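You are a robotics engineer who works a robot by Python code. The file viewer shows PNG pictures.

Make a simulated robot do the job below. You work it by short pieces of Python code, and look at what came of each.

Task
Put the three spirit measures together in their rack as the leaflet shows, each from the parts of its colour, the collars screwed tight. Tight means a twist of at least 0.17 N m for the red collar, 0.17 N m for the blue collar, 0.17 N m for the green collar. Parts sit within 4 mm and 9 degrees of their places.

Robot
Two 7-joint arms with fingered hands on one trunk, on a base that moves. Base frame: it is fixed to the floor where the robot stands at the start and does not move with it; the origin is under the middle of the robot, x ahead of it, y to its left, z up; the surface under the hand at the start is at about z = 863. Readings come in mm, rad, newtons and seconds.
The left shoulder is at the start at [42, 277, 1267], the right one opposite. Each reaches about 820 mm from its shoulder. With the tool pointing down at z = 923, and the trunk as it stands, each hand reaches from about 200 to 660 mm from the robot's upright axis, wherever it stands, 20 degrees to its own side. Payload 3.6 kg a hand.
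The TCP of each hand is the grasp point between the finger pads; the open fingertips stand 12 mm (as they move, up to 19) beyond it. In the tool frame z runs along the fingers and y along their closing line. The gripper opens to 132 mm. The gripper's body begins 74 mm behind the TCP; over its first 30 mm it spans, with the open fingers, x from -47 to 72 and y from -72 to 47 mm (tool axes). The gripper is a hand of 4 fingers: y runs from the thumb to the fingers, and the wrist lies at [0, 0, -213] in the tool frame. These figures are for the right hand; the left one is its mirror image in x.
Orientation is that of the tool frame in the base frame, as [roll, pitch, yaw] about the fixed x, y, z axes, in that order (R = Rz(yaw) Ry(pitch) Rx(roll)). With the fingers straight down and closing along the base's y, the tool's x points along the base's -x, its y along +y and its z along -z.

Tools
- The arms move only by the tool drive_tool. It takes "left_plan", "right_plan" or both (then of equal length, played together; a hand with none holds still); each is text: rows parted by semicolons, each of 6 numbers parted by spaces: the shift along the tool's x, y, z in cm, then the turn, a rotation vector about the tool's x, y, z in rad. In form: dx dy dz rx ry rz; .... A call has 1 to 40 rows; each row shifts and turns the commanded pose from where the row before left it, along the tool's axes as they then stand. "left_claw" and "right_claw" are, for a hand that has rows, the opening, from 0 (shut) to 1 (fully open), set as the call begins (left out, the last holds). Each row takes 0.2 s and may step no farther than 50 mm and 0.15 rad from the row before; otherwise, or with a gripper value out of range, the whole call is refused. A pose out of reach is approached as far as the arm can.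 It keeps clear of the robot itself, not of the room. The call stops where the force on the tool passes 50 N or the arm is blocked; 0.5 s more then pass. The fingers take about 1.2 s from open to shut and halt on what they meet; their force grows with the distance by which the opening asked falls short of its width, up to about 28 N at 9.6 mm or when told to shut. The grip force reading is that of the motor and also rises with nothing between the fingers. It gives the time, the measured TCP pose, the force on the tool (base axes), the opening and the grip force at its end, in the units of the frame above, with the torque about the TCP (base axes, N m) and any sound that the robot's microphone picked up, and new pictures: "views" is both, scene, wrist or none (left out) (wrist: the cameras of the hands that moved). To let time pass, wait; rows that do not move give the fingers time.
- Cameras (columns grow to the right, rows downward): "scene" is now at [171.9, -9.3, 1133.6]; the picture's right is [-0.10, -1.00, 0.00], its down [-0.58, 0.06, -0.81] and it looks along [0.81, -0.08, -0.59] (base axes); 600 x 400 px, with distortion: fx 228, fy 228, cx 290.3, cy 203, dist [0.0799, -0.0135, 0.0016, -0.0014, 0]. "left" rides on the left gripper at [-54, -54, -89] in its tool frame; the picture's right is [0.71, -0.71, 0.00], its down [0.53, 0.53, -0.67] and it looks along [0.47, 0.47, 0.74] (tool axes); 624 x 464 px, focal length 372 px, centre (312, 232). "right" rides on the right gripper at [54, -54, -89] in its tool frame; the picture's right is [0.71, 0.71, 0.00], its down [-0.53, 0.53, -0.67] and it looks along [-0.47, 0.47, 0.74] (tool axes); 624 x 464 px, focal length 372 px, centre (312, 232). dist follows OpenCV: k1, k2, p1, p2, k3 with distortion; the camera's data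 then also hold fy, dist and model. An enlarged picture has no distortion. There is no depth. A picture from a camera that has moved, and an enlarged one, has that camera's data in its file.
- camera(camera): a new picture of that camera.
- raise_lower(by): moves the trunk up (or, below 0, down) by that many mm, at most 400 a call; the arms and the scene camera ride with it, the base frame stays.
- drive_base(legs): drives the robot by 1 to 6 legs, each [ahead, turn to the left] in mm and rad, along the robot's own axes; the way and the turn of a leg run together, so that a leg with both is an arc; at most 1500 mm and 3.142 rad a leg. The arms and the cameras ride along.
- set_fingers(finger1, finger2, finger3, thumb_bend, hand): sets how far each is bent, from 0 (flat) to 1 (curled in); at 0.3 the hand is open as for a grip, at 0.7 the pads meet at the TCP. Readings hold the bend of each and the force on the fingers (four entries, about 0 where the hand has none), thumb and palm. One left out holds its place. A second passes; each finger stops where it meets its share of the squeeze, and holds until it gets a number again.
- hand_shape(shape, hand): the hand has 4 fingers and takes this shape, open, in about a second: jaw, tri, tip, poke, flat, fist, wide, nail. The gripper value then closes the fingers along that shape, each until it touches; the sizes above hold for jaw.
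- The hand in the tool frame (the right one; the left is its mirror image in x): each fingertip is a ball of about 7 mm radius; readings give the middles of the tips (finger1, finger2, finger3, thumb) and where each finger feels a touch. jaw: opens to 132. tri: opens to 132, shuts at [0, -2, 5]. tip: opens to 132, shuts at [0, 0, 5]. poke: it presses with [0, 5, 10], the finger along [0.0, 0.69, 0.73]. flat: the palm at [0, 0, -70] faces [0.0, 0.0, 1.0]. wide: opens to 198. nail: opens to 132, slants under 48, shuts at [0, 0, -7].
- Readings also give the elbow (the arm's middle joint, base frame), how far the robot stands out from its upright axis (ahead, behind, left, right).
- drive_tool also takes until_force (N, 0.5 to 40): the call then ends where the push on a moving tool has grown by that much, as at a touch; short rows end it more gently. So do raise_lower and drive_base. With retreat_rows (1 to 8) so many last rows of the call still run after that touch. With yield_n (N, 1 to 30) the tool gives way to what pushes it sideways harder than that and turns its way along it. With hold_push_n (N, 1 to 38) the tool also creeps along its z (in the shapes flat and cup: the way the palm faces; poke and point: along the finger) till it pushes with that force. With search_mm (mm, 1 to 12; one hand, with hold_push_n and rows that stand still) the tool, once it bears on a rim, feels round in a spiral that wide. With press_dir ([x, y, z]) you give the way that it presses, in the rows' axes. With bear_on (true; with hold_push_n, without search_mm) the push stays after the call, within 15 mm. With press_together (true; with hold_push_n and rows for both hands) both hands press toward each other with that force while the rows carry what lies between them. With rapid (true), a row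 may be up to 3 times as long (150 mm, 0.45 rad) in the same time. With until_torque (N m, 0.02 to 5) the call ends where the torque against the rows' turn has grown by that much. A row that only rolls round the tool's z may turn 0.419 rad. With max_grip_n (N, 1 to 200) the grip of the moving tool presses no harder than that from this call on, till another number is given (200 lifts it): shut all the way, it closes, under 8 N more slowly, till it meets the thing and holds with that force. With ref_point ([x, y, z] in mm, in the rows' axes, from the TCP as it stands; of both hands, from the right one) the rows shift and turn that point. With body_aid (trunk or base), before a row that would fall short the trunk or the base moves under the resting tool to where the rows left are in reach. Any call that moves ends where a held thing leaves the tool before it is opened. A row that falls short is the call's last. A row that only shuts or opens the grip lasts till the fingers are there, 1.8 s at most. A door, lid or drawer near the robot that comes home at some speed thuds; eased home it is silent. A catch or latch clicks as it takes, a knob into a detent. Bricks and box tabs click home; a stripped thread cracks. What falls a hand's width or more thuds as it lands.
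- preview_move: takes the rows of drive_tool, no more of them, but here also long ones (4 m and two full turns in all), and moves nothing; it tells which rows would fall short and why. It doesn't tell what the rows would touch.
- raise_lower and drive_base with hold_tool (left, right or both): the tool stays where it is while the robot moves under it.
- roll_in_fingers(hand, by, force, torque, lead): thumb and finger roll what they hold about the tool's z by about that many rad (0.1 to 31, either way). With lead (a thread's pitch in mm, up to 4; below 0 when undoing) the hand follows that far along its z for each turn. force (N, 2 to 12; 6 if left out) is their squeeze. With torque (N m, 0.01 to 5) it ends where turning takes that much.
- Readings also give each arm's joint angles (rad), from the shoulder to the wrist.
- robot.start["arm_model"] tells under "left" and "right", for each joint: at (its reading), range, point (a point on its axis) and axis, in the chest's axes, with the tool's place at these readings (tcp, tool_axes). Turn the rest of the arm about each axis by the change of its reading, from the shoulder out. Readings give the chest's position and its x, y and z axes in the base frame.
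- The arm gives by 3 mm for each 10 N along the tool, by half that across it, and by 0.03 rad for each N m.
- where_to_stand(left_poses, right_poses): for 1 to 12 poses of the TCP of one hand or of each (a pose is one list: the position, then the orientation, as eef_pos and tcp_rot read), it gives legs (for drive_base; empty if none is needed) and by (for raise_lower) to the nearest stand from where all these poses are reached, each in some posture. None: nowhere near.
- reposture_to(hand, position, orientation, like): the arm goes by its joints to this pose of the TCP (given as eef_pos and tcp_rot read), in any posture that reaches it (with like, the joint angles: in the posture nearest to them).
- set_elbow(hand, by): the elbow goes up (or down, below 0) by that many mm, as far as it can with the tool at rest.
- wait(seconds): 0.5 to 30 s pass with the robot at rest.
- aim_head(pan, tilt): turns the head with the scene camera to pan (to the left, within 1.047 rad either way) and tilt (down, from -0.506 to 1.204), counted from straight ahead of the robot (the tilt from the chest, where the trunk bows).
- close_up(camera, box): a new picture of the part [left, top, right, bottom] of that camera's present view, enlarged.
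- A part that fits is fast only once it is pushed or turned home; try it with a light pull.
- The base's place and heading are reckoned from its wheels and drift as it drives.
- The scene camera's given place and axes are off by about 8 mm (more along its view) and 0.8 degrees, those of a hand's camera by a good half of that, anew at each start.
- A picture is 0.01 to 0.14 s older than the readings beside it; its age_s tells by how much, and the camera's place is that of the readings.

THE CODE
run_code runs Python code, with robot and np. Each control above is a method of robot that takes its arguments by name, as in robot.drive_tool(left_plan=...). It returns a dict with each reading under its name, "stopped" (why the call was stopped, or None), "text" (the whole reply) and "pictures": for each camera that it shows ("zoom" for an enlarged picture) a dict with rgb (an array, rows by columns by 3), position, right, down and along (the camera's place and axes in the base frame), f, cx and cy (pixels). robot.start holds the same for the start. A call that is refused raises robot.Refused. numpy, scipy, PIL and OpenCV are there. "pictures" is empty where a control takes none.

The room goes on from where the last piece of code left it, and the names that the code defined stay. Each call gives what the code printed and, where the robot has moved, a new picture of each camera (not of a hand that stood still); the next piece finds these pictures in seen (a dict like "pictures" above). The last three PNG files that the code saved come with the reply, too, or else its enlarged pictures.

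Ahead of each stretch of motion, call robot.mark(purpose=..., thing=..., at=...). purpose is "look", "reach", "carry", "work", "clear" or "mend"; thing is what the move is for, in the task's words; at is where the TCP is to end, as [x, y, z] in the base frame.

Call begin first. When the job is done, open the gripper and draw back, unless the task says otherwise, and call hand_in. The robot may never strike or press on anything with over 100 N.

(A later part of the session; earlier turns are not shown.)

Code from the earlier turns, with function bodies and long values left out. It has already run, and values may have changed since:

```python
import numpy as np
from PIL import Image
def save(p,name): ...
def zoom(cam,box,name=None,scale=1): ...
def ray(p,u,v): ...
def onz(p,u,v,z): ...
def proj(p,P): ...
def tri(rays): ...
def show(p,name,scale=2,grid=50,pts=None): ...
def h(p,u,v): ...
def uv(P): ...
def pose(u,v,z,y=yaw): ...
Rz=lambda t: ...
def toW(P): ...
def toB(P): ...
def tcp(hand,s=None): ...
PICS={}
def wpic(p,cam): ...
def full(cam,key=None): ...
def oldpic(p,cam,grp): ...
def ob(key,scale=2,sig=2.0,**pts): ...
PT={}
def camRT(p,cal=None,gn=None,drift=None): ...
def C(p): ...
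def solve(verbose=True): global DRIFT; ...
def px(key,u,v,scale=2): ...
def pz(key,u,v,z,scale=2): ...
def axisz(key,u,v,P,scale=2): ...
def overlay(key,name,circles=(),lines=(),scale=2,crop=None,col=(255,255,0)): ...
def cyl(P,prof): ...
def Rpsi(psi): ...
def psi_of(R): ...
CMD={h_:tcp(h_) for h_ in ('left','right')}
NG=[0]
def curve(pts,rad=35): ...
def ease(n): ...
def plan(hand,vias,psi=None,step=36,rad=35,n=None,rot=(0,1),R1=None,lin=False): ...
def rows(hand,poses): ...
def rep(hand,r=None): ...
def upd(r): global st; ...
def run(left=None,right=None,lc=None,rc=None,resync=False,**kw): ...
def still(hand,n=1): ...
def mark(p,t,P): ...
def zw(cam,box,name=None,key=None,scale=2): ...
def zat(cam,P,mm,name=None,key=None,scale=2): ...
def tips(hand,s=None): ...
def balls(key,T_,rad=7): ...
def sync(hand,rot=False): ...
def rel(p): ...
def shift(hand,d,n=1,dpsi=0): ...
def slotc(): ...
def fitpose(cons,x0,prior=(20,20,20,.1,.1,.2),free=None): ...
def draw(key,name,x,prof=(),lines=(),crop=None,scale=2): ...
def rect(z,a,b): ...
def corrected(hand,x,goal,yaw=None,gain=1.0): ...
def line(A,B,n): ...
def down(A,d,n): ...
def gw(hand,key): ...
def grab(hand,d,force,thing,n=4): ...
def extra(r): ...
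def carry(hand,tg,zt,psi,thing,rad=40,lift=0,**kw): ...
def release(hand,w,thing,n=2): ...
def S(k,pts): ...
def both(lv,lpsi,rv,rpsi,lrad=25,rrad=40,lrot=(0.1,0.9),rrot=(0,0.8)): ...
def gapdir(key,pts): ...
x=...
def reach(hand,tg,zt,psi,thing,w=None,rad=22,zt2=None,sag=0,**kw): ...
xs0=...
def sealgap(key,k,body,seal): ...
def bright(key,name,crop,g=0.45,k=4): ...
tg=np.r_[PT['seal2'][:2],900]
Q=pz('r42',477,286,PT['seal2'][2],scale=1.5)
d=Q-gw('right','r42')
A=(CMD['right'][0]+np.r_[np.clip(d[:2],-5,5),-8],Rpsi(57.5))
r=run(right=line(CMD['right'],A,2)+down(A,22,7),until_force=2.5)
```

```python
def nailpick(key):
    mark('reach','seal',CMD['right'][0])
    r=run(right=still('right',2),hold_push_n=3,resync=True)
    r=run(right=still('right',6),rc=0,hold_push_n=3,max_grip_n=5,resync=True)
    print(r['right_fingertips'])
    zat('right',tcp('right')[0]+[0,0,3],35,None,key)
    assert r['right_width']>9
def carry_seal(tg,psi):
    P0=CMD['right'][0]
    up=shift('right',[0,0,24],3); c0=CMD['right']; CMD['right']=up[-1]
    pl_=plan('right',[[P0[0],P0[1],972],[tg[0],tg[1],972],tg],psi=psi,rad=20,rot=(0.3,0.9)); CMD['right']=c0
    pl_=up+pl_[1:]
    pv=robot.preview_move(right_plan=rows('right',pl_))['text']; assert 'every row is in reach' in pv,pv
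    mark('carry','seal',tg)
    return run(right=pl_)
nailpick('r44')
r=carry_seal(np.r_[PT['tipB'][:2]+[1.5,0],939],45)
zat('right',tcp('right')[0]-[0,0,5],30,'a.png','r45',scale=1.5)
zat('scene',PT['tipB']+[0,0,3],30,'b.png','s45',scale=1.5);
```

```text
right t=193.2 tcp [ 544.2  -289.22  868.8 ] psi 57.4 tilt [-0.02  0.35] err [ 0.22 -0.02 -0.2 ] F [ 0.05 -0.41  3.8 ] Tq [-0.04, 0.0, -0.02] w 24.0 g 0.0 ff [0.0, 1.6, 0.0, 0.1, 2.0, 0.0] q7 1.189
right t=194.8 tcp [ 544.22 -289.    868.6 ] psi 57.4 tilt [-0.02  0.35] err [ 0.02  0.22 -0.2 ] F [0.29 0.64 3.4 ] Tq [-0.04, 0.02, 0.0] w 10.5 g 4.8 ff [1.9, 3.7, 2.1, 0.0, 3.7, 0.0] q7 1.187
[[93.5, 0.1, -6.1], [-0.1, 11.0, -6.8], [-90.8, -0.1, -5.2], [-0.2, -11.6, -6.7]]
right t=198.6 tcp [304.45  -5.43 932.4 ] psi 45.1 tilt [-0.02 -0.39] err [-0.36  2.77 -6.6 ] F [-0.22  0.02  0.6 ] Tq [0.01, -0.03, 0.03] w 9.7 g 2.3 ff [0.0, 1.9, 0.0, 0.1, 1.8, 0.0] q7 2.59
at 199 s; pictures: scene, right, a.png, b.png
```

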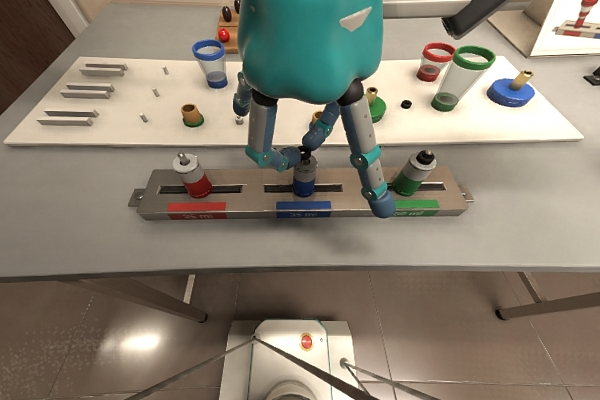

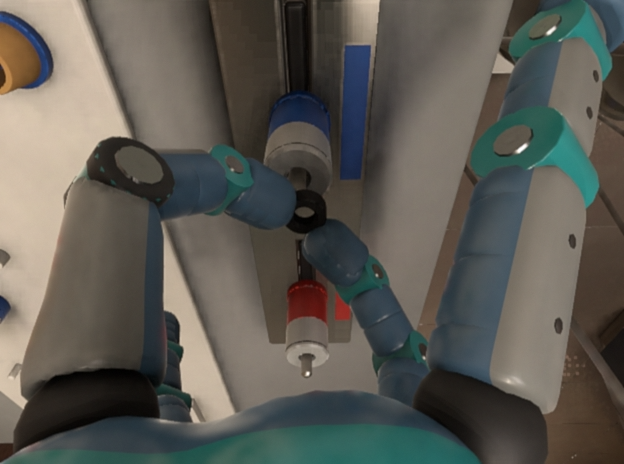

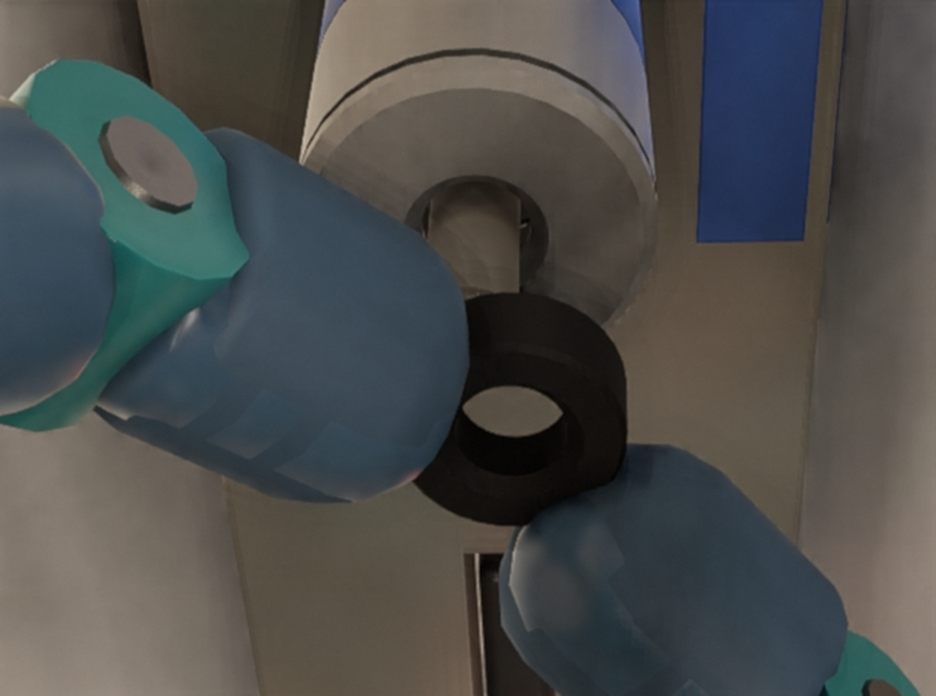

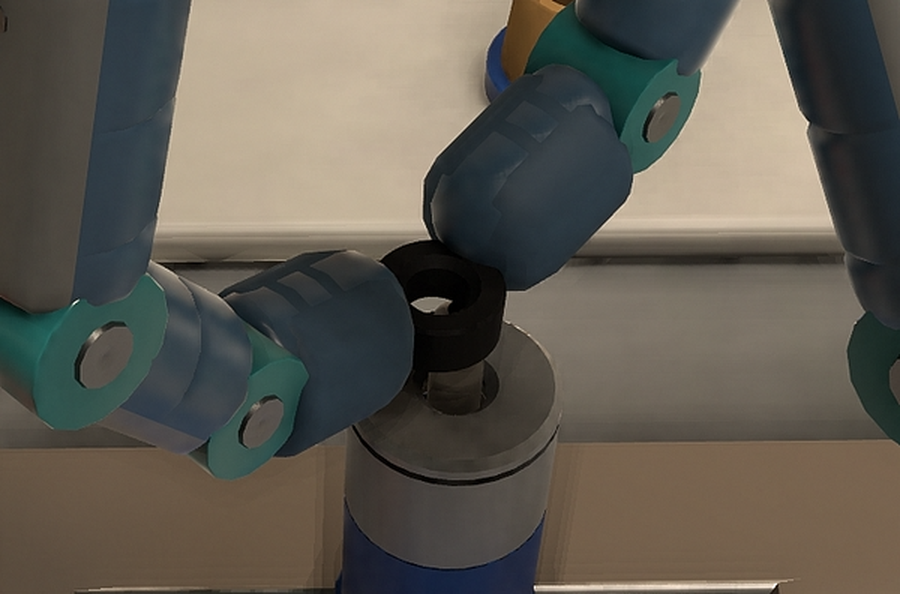

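```python
xs=fitpose([('r45','c',(0.5,7.05),S(1.5,[(520,293),(590,318)])),('r45','c',(5.5,7.05),S(1.5,[(627,440),(505,525),(430,497)])),
  ('s45','c',(0.5,7.05),S(1.5,[(450,372),(490,353)])),('s45','c',(5.5,7.05),S(1.5,[(505,288),(430,240),(395,249)]))],[302,-6,931,0,0,0],prior=(20,20,20,.05,.05,.01))
xb=fitpose([('r45','c',(40,11),S(1.5,[(480,88),(640,225),(350,143),(605,143)])),('r45','c',(40,4.65),S(1.5,[(478,175),(549,235)])),('s45','c',(40,4.65),S(1.5,[(499,385),(455,415)])),('s45','c',(40,11),S(1.5,[(455,459),(555,385)]))],[304,-8,878.5,0,0,0],prior=(20,20,3,.001,.001,.01))
print(PT['tipB'],gw('right','r45'))
```

```text
pose [301.18  -6.1  931.29] deg [ 1.7   2.04 -0.  ] res mm [-0.3  -0.38 -0.29  0.23  0.32  0.31  0.43  0.31 -0.11 -0.35]
pose [303.86  -9.33 880.16] deg [-0.01 -0.01 -0.01] res mm [-0.19 -0.58 -0.5  -0.41 -0.05 -0.11  0.59  0.41  0.33  0.35]
[303.31  -8.2  930.76] [303.14  -4.65 927.58]
at 199 s; pictures: none, as the robot has not moved
```

```python
A=shift('right',[2.6,-2.7,1.0])[0]
mark('carry','seal',tcp('right')[0]+[2.6,-2.7,1])
r=run(right=line(CMD['right'],A,2))
zat('right',tcp('right')[0]-[0,0,5],30,'a.png','r45',scale=1)
zat('scene',PT['tipB']+[0,0,3],30,'b.png','s45',scale=1);
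```

```text
right t=199.3 tcp [306.5   -9.15 935.2 ] psi 45.2 tilt [ 0.03 -0.27] err [-0.91  1.76 -4.8 ] F [ 0.09  0.04 -0.4 ] Tq [0.0, -0.02, 0.0] w 9.7 g 2.8 ff [0.0, 1.9, 0.1, 0.0, 1.7, 0.0] q7 2.581
at 199 s; pictures: scene, right, a.png, b.png
```

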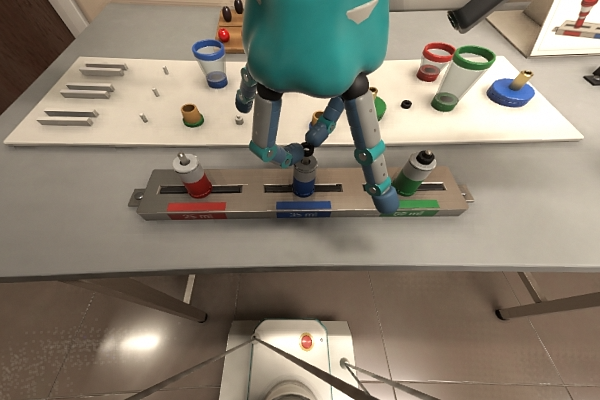

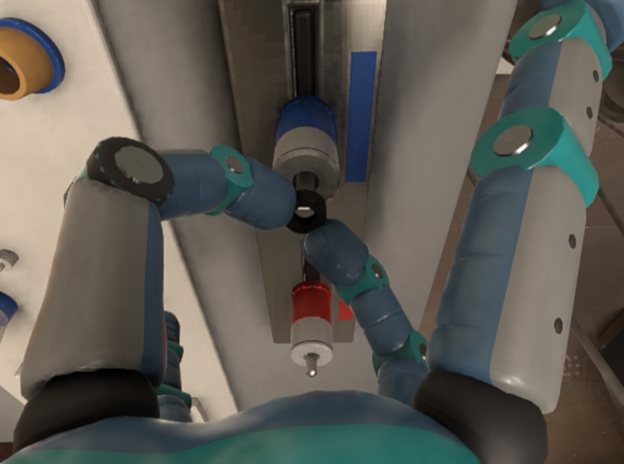

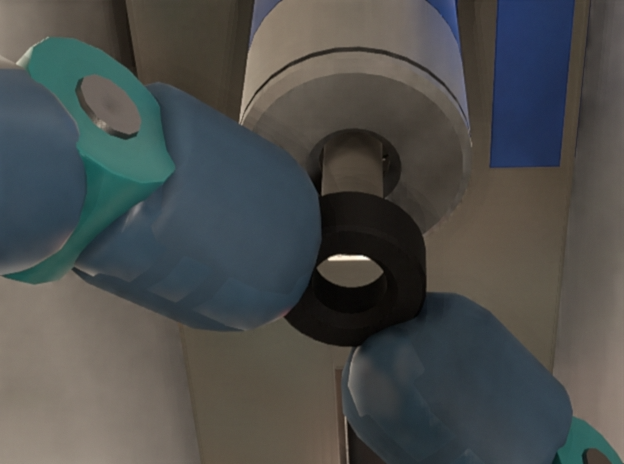

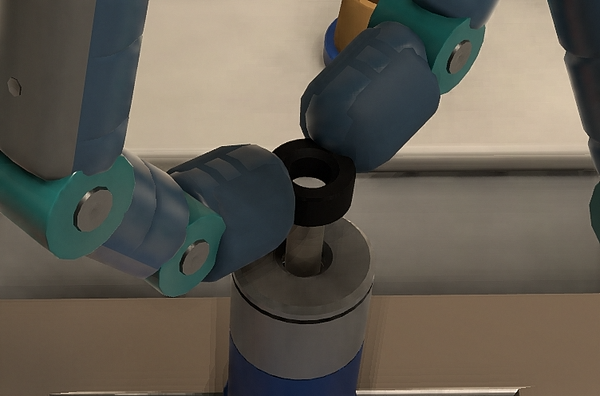

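```python
mark('carry','seal',tcp('right')[0]-[0,0,15])
r=run(right=down(CMD['right'],20,8),until_force=3)
if tcp('right')[0][2]<924:
    mark('work','seal',tcp('right')[0]-[0,0,2])
    r=run(right=still('right',4),hold_push_n=8,max_grip_n=9,resync=True)
zat('right',tcp('right')[0]-[0,0,2],30,'a.png','r46',scale=1)
zat('scene',PT['tipB']-[0,0,5],30,'b.png','s46',scale=1.5);
```

```text
right t=201.5 tcp [306.13  -9.29 921.5 ] psi 45.2 tilt [ 0.11 -0.35] err [-1.29  1.62  1.5 ] F [-0.81  1.3   1.2 ] Tq [0.01, 0.0, -0.01] w 9.9 g 3.8 ff [0.1, 2.8, 0.0, 0.0, 2.7, 0.0] q7 2.569
STOPPED: stopped in row 8 (right hand): the force on the tool changed by as much as was asked; the commanded pose now lies on the row's line, as far along as the tool got
right t=202.8 tcp [307.72  -8.69 919.9 ] psi 45.2 tilt [ 0.23 -0.14] err [ 1.59  0.6  -1.6 ] F [0.3  1.18 6.9 ] Tq [-0.02, -0.01, 0.03] w 10.4 g 9.1 ff [0.0, 10.3, 0.0, 0.0, 10.5, 0.0] q7 2.567
at 203 s; pictures: scene, right, a.png, b.png
```

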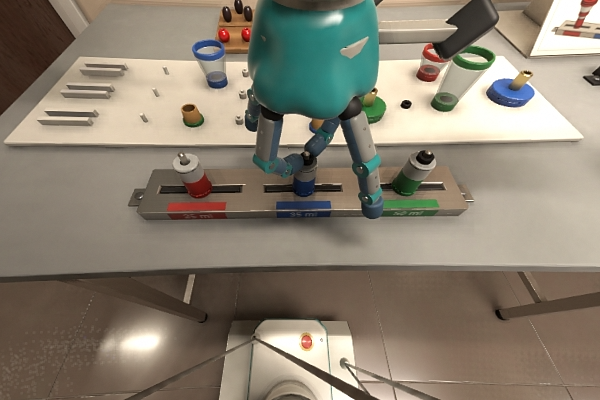

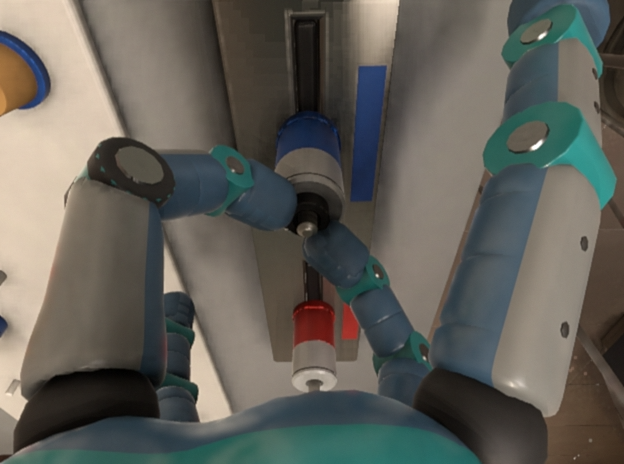

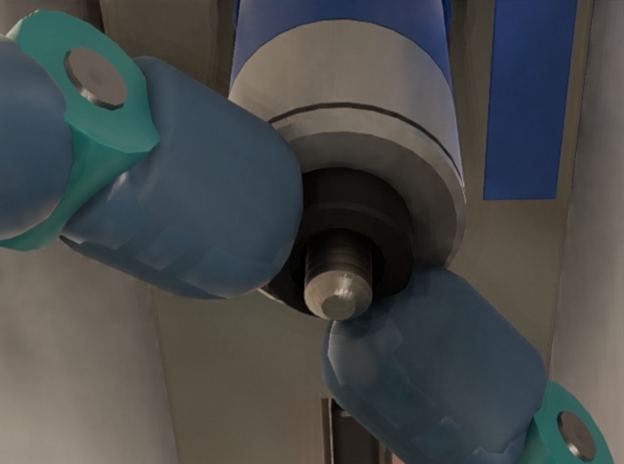

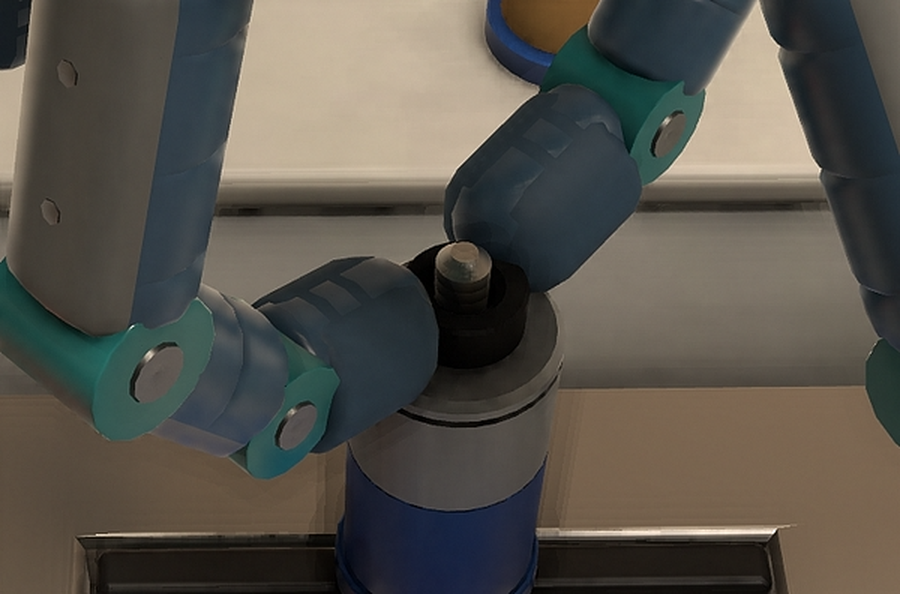

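```python
release('right',34,'seal')
PSI1=56.5; OFF=6*np.array([np.cos(np.radians(PSI1+90)),np.sin(np.radians(PSI1+90))])
tg=np.r_[PT['seal1'][:2]+OFF,946]
r=reach('right',tg,968,PSI1,'seal',zt2=966,sag=5,rad=18)
print(r['right_fingertips']); print(tips('right'))
full('right','r47'); show(PICS['r47'],'a.png',2)
zat('scene',[305,-124,922],25,'b.png','s47',scale=1.5);
```

```text
right t=205.3 tcp [307.5   -8.66 919.5 ] psi 45.2 tilt [-0.06 -0.19] err [-0.22  0.02 -0.4 ] F [-0.18 -0.93  0.8 ] Tq [0.0, 0.04, 0.0] w 35.3 g 0.0 ff [0.0, 0.0, 0.0, 0.0, 0.0, 0.0] q7 2.569
right t=207.8 tcp [ 460.03 -166.36  948.5 ] psi 56.3 tilt [-0.28 -0.16] err [0.72 0.61 2.5 ] F [-0.13 -0.8  -0.4 ] Tq [0.03, 0.05, 0.01] w 34.7 g 0.0 ff [0.0, 0.1, 0.0, 0.1, 0.0, 0.0] q7 1.744
[[96.3, -0.2, -9.2], [1.2, 24.2, -7.2], [-93.1, -0.3, -6.0], [0.5, -23.5, -6.8]]
[[ 406.81 -246.56  958.18]
 [ 439.27 -153.91  955.77]
 [ 511.97  -89.06  954.03]
 [ 479.34 -179.8   955.24]]
at 208 s; pictures: scene, right, a.png, b.png
```

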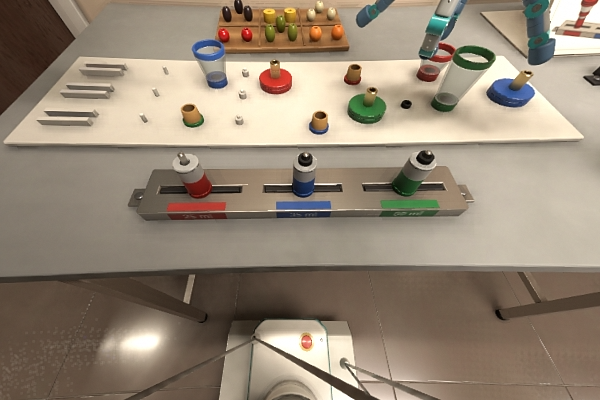

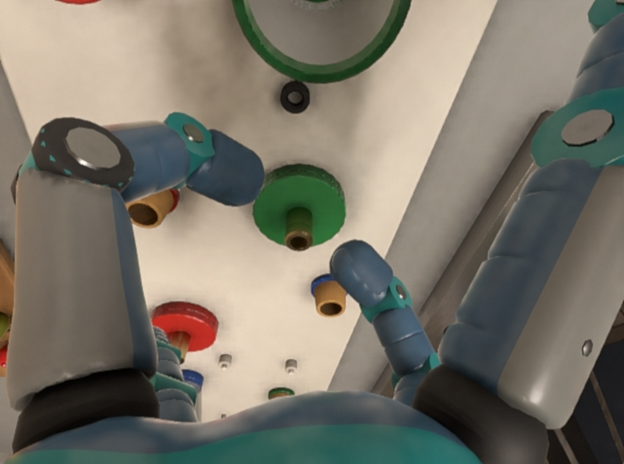

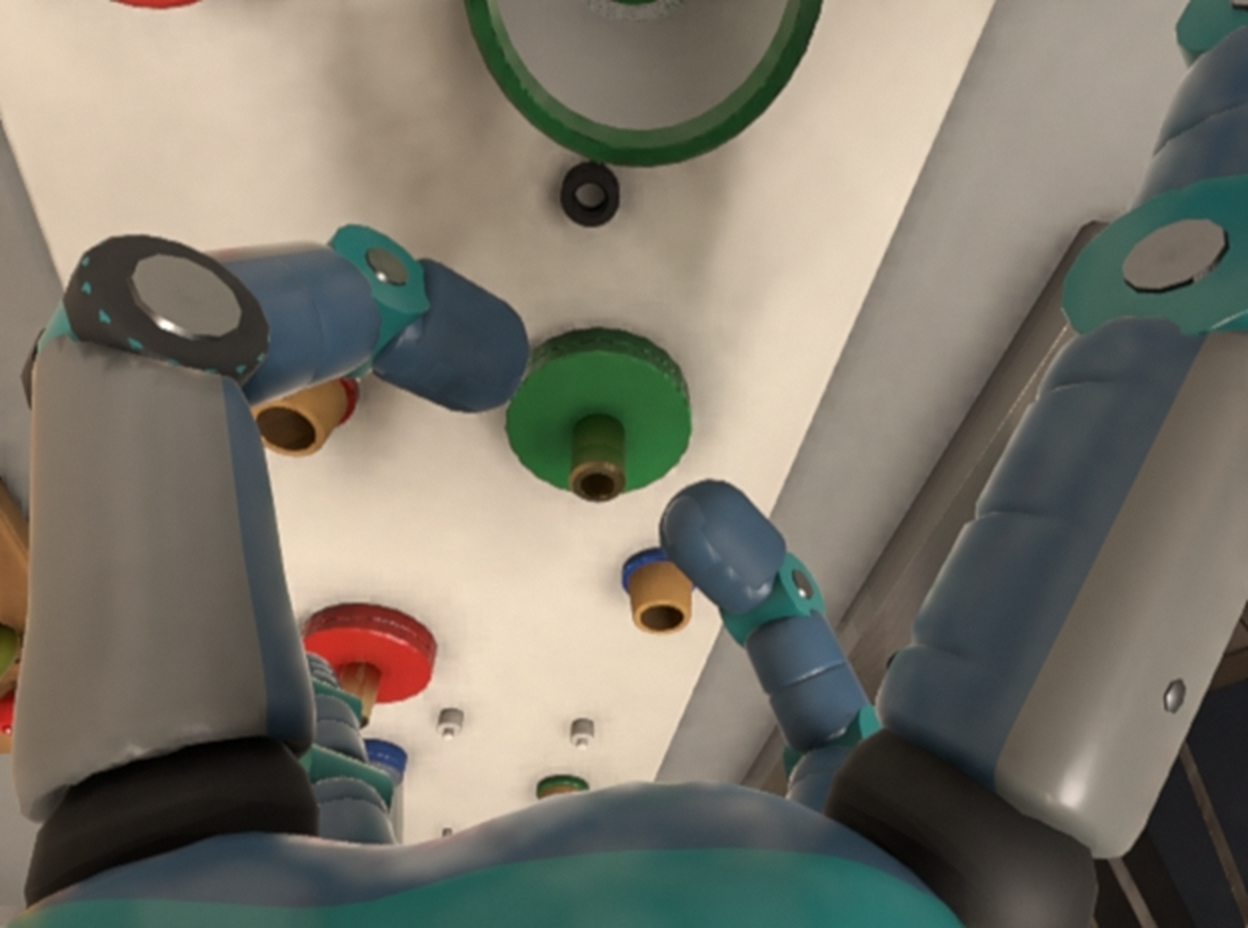

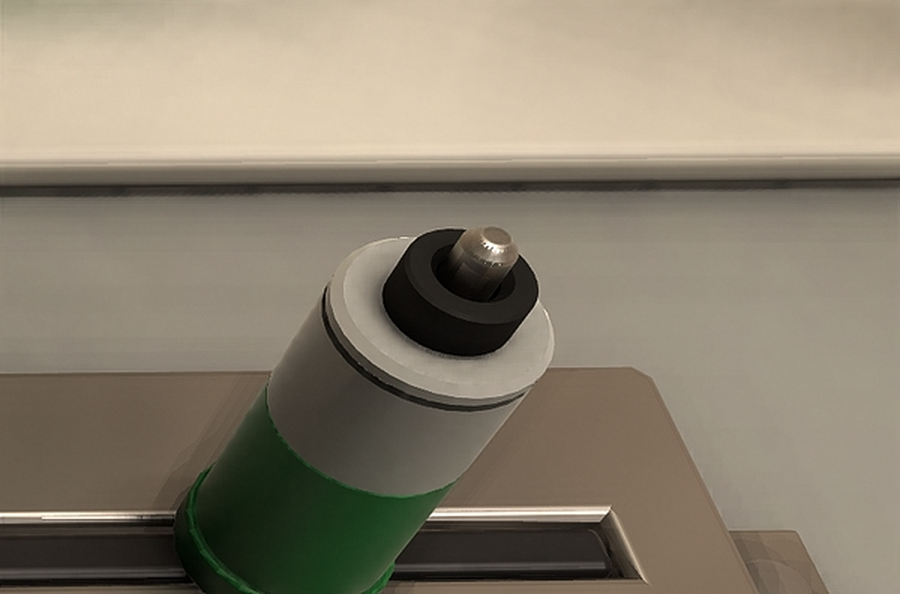

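```python
ob('r47',seal1=(590,199),collG=(597,483),corkB=(661,617),corkR=(287,431),peg1=(583,744),peg2=(449,734))
SD=solve(False)
Q=fitpose([('r47','c',(-1,23),[(465,0),(640,166),(530,120),(760,105),(823,0)])],[465,-224,934.9,0,0,0],prior=(30,30,.2,.001,.001,.01))
g=gw('right','r47'); ps=np.radians(psi_of(tcp('right')[1])); e1=np.array([np.cos(ps),np.sin(ps)]); e2=np.array([-e1[1],e1[0]])
for n,P in dict(seal=PT['seal1'],chG=Q[:3],chG2=PT['chG'],corkR=PT['corkR'],collG=PT['collG'],chR=PT['chRm']).items():
    d=P[:2]-g[:2]; print(n,P,'along idle %.1f  along pinch %.1f'%(d@e1,d@e2))
print(g)
```

```text
Traceback (most recent call last):
  File "code102", line 2, in <module>
    SD=solve(False)
  File "code13", line 50, in solve
    names=sorted({o[1] for o in OBS}); grps=sorted({PICS[o[0]]['grp'] for o in OBS}); keys=sorted({o[0] for o in OBS})
                                                    ~~~~~~~~~~^^^^^^^
KeyError: 'grp'
at 208 s; pictures: none, as the robot has not moved
```

```python
PICS['r47']['grp']='right%d'%NG[0]
def full(cam,key=None):
    p=wpic(robot.camera(camera=cam)['pictures'][cam],cam); p['grp']=cam+str(NG[0])
    if key: PICS[key]=p
    return p
SD=solve(False)
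Q=fitpose([('r47','c',(-1,23),[(465,0),(640,166),(530,120),(760,105),(823,0)])],[465,-224,934.9,0,0,0],prior=(30,30,.2,.001,.001,.01))
g=gw('right','r47'); ps=np.radians(psi_of(tcp('right')[1])); e1=np.array([np.cos(ps),np.sin(ps)]); e2=np.array([-e1[1],e1[0]])
for n,P in dict(seal=PT['seal1'],chG=Q[:3],chG2=PT['chG'],corkR=PT['corkR'],collG=PT['collG'],chR=PT['chRm']).items():
    d=P[:2]-g[:2]; print(n,P,'along idle %.1f  along pinch %.1f'%(d@e1,d@e2))
print(g)
```

```text
pose [ 465.36 -224.75  934.82] deg [ 0. -0.  0.] res mm [-0.36  0.39  0.04 -0.56  0.04]
seal [ 464.46 -170.16  872.12] along idle -1.5  along pinch -6.1
chG [ 465.36 -224.75  934.82] along idle -46.5  along pinch -37.1
chG2 [ 465.13 -224.15  934.85] along idle -46.1  along pinch -36.6
corkR [535.02 -98.9  887.78] along idle 96.9  along pinch -25.2
collG [ 451.55 -107.46  901.49] along idle 43.5  along pinch 39.4
chR [ 541.54 -223.93  905.61] along idle -3.5  along pinch -100.0
[ 460.25 -165.51  944.28]
at 208 s; pictures: none, as the robot has not moved
```

```python
sync('right',rot=True)
A=(CMD['right'][0]+np.r_[-1.5*e1,-6],Rpsi(56.5))
mark('reach','seal',np.r_[A[0][:2],892])
r=run(right=[A]+down(A,50,8))
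full('right','r48'); show(PICS['r48'],'a.png',1.5)
zat('scene',[460,-200,915],75,'b.png','s48',scale=1.5);
```

```text
right t=210.0 tcp [ 457.05 -170.06  892.1 ] psi 56.3 tilt [0.19 0.01] err [-2.15 -2.45 -0.4 ] F [ 0.75  0.28 -0.7 ] Tq [0.01, 0.02, 0.0] w 34.7 g 0.0 ff [0.0, 0.0, 0.0, 0.0, 0.0, 0.0] q7 1.73
at 210 s; pictures: scene, right, a.png, b.png
```

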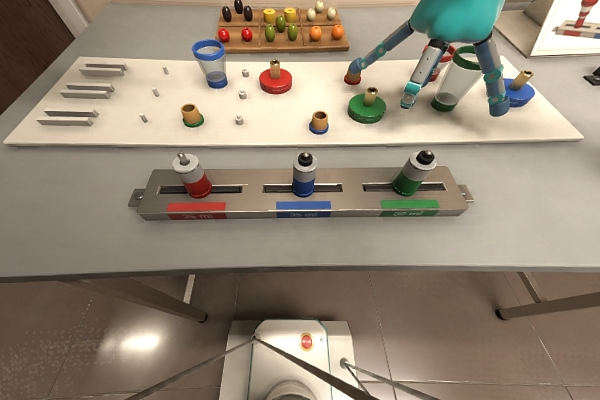

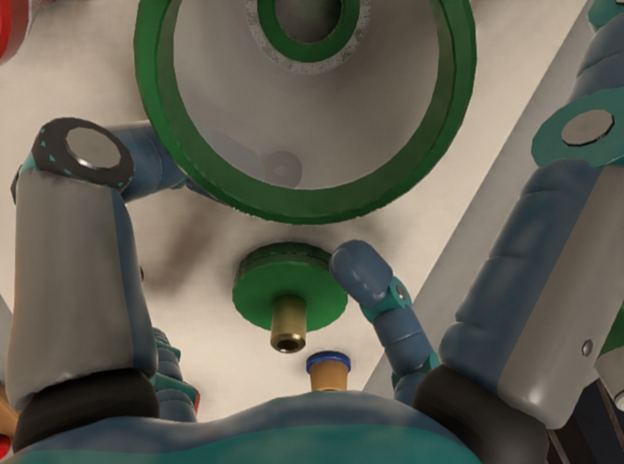

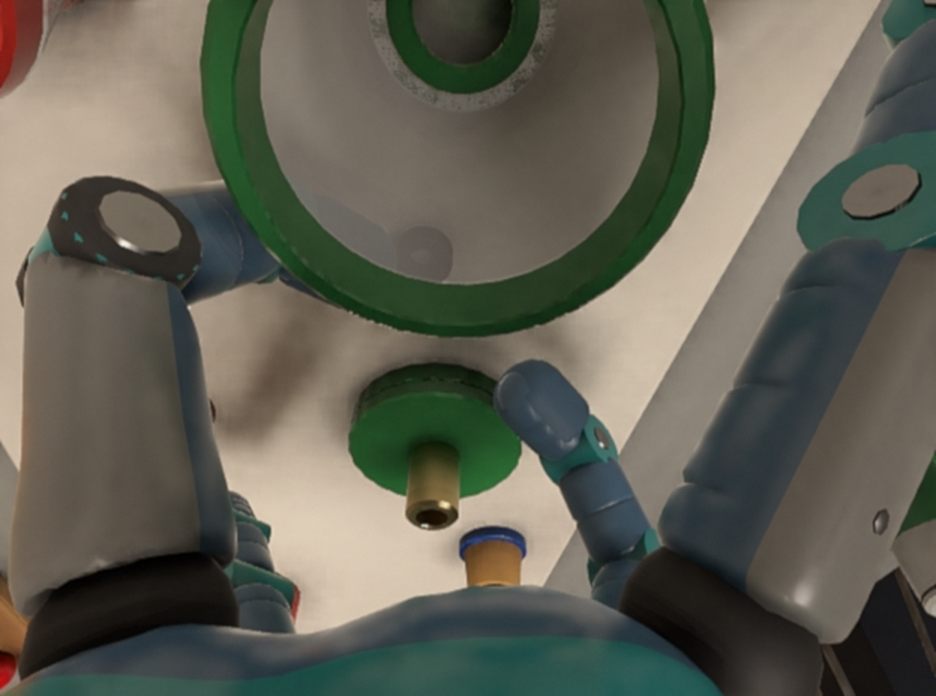

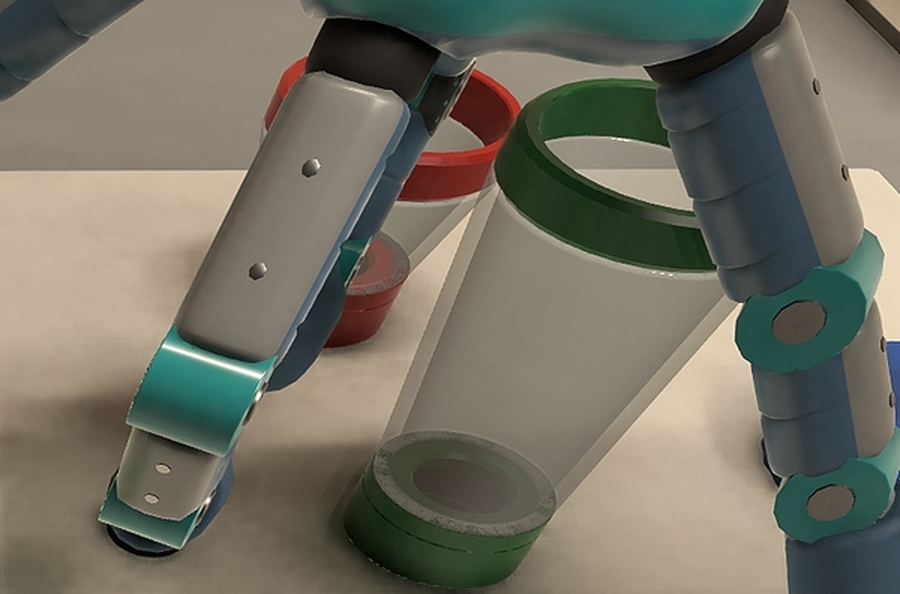

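```python
Qs=pz('r48',421,259,872.1,scale=1.5); g=gw('right','r48')
for n,P in dict(seal=Qs,sealPT=PT['seal1'],chG=Q[:3],corkR=PT['corkR']).items():
    d=P[:2]-g[:2]; print(n,P,'along idle %.1f  along pinch %.1f'%(d@e1,d@e2))
d=(Qs[:2]+PT['seal1'][:2])/2-g[:2]; c=(d@e1)*e1+((d@e2)+5.5)*e2; print(c)
A=shift('right',np.r_[c,-5])[0]
mark('reach','seal',np.r_[A[0][:2],868])
r=run(right=line(CMD['right'],A,2)+down(A,25,8),until_force=2)
full('right','r49'); show(PICS['r49'],'a.png',1.5)
zat('scene',[460,-200,915],75,'b.png','s49',scale=1.5);
```

```text
seal [ 465.59 -171.32  872.1 ] along idle 3.4  along pinch -6.9
sealPT [ 464.46 -170.16  872.12] along idle 3.7  along pinch -5.3
chG [ 465.36 -224.75  934.82] along idle -41.2  along pinch -36.3
corkR [535.02 -98.9  887.78] along idle 102.1  along pinch -24.5
[2.45 2.62]
right t=212.6 tcp [ 460.52 -166.82  866.3 ] psi 56.3 tilt [0.25 0.11] err [-1.13 -1.83  3.8 ] F [-1.03  0.46  2.2 ] Tq [0.02, 0.01, 0.02] w 34.2 g 0.0 ff [0.0, 1.9, 0.0, 0.0, 0.4, 0.0] q7 1.709
STOPPED: stopped in row 10 (right hand): the force on the tool changed by as much as was asked; the commanded pose now lies on the row's line, as far along as the tool got
at 213 s; pictures: scene, right, a.png, b.png
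```

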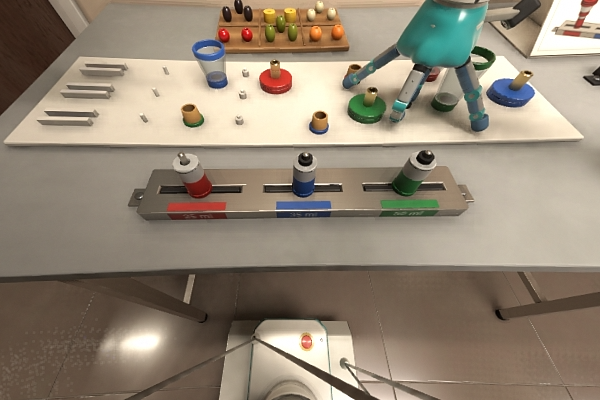

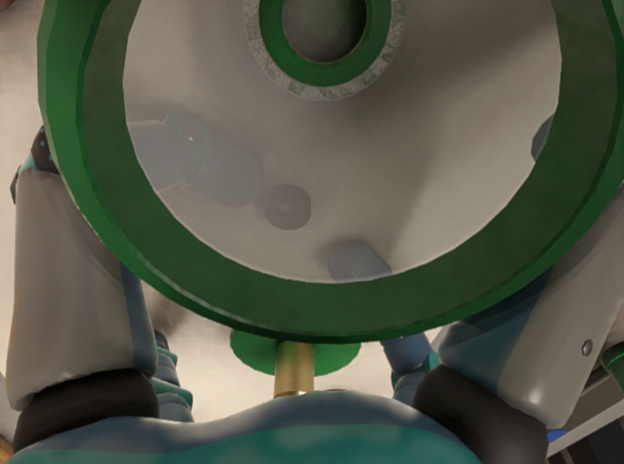

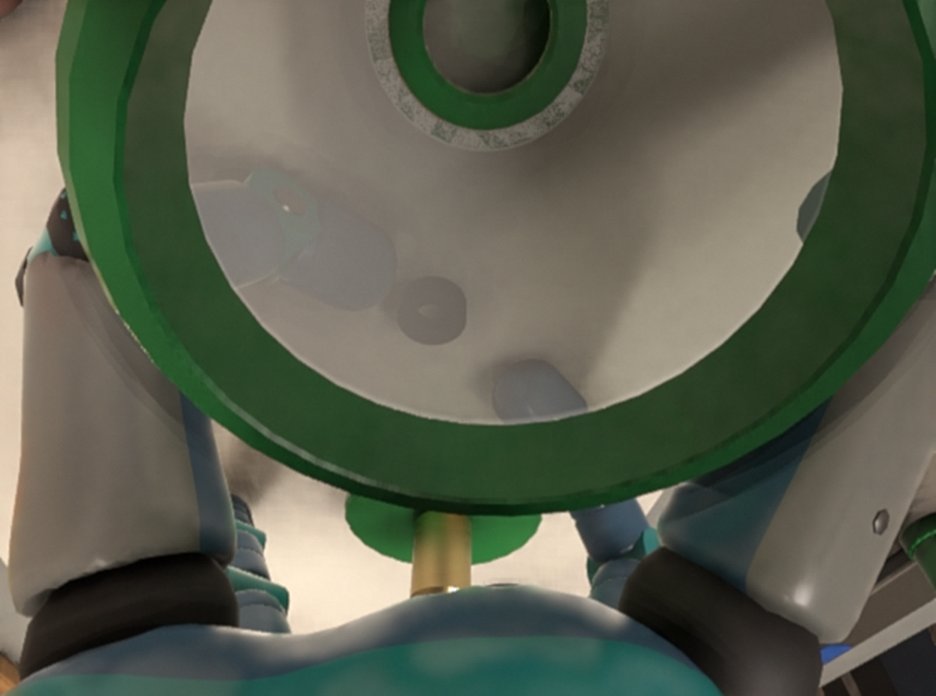

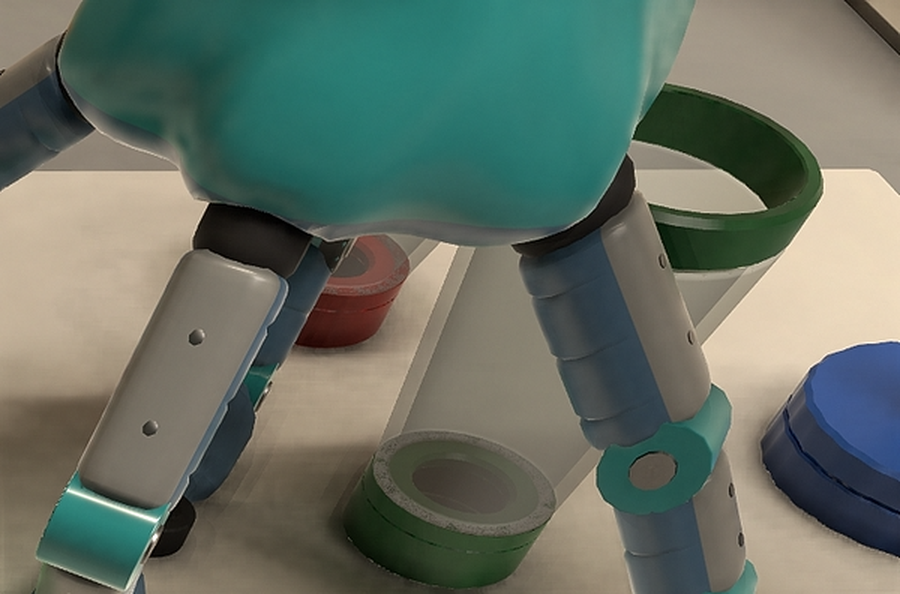

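```python
def carry_seal(tg,psi,zt=978):
    P0=CMD['right'][0]
    up=shift('right',[0,0,24],3); c0=CMD['right']; CMD['right']=up[-1]
    pl_=plan('right',[[P0[0],P0[1],zt],[tg[0],tg[1],zt],tg],psi=psi,rad=18,rot=(0.4,0.9)); CMD['right']=c0
    pl_=up+pl_[1:]
    pv=robot.preview_move(right_plan=rows('right',pl_))['text']; assert 'every row is in reach' in pv,pv
    mark('carry','seal',tg)
    return run(right=pl_)
nailpick('r50')
r=carry_seal(np.r_[PT['tipR'][:2]+[1.5,-1],942],45)
zat('right',tcp('right')[0]-[0,0,5],30,'a.png','r51',scale=1.5)
zat('scene',PT['tipR']+[0,0,3],30,'b.png','s51',scale=1.5);
```

```text
right t=213.2 tcp [ 460.52 -166.82  866.3 ] psi 56.3 tilt [0.14 0.04] err [0. 0. 0.] F [0.42 0.59 2.9 ] Tq [0.0, -0.03, 0.0] w 34.2 g 0.0 ff [0.1, 1.7, 0.0, 0.0, 1.3, 0.0] q7 1.709
right t=214.9 tcp [ 460.79 -165.54  866.9 ] psi 56.3 tilt [0.19 0.01] err [0.27 1.28 0.6 ] F [-0.35  0.94  3.5 ] Tq [-0.01, -0.03, -0.02] w 11.0 g 5.4 ff [1.4, 3.8, 1.3, 0.0, 3.3, 0.0] q7 1.71
[[93.2, 0.7, -7.8], [-0.5, 10.8, -8.2], [-92.6, 0.0, -5.3], [0.0, -11.4, -8.1]]
right t=218.7 tcp [304.72 105.13 941.2 ] psi 45.1 tilt [-0.06 -0.1 ] err [ 1.91 -0.14 -0.8 ] F [ 0.56 -0.64 -0.1 ] Tq [-0.04, -0.01, 0.03] w 9.3 g 4.8 ff [0.0, 3.6, 0.1, 0.0, 3.9, 0.0] q7 2.538
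at 219 s; pictures: scene, right, a.png, b.png
```

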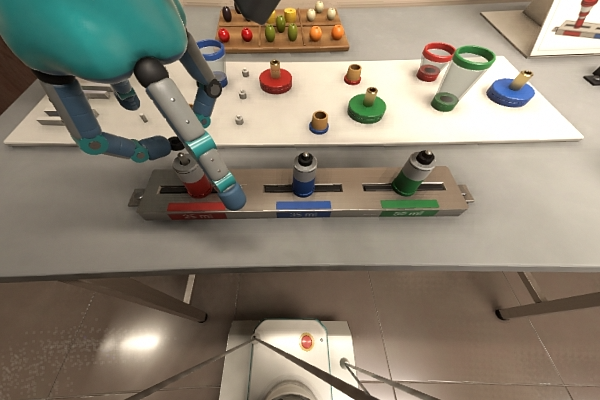

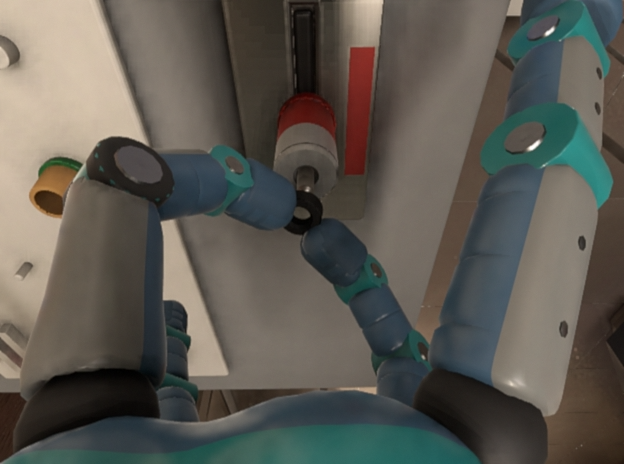

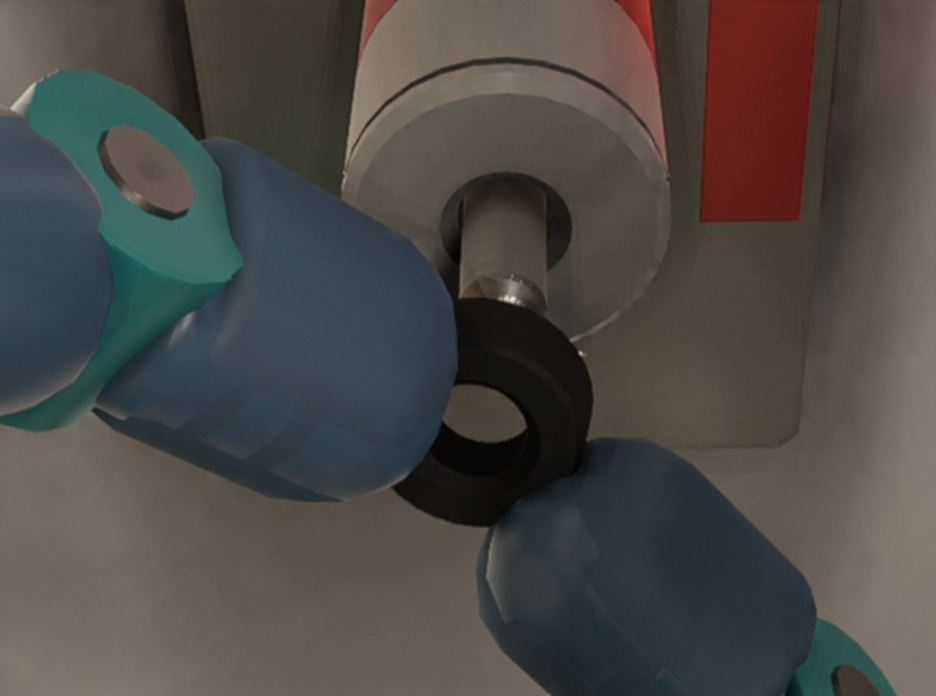

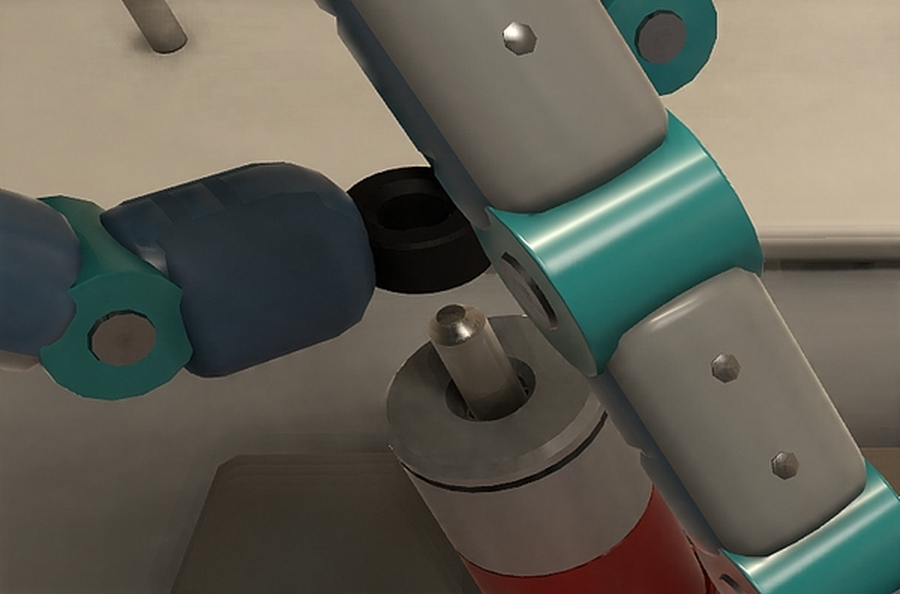

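```python
import inspect
print(tcp('right'), CMD['right'] if 'right' in CMD else CMD)
```

```text
(array([304.72, 105.13, 941.2 ]), array([[-0.71, -0.71, -0.  ],
       [-0.71,  0.71, -0.  ],
       [ 0.  , -0.  , -1.  ]])) (array([302.8 , 105.27, 942.  ]), array([[-0.71, -0.71, -0.  ],
       [-0.71,  0.71,  0.  ],
       [-0.  ,  0.  , -1.  ]]))
at 219 s; pictures: none, as the robot has not moved
```

```python
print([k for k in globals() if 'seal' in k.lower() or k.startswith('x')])
zat('right',np.array([303.,106,930]),26,'a.png','r52',1.5)
zat('scene',np.array([303.,106,930]),30,'b.png','s52',1.5)
print(gw('right','r52'), PT['tipR'])
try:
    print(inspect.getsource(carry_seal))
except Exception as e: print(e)
```

```text
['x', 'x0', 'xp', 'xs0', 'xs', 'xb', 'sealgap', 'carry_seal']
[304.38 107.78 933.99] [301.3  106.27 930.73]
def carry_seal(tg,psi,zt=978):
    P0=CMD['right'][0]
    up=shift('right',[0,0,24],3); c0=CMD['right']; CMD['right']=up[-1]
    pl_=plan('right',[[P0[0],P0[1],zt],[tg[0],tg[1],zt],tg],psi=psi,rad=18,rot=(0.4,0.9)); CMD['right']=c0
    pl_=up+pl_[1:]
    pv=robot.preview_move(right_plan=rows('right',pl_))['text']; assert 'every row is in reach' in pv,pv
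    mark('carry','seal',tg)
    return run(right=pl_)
at 219 s; pictures: a.png, b.png
```

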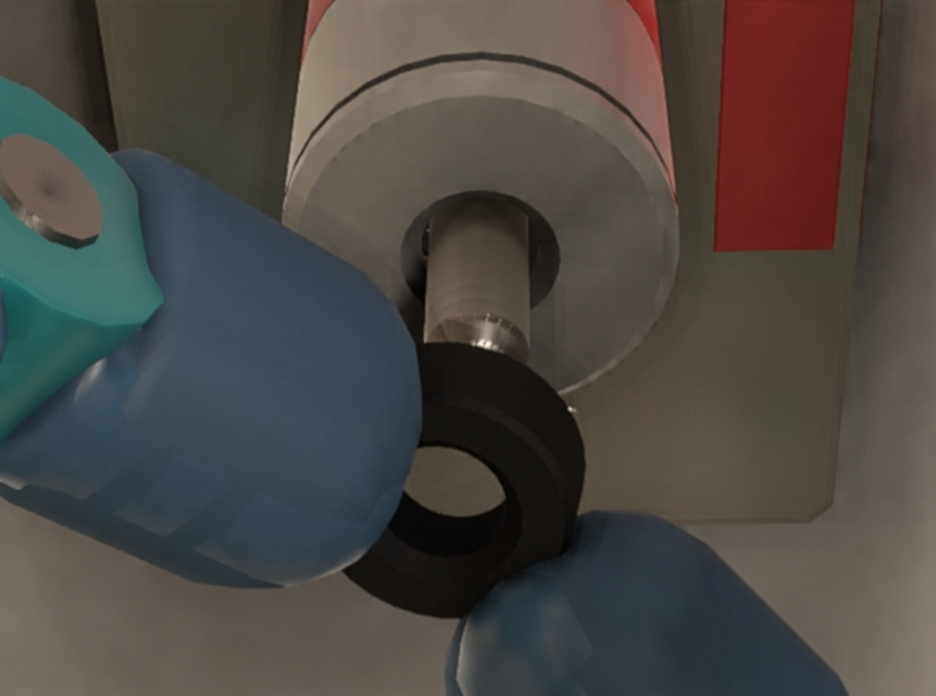

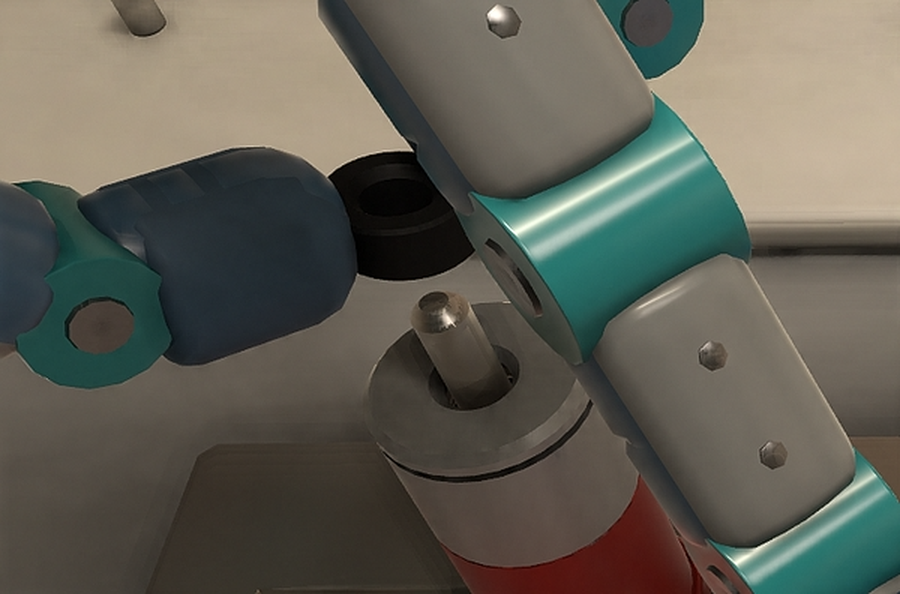

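```python
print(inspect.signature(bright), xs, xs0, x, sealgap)
for k,nm,box in (('r52','a.png',(190,190,430,430)),('s52','b.png',(190,80,390,280))):
    a=np.asarray(PICS[k]['rgb']).astype(float)/255
    im=Image.fromarray((255*a**0.45).astype('uint8')).crop(box); im=im.resize((im.width*4,im.height*4),Image.LANCZOS); im.save(nm)
```

```text
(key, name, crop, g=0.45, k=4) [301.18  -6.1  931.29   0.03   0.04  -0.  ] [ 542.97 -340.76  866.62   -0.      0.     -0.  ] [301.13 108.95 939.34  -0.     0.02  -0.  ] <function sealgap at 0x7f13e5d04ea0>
at 219 s; pictures: a.png, b.png
```

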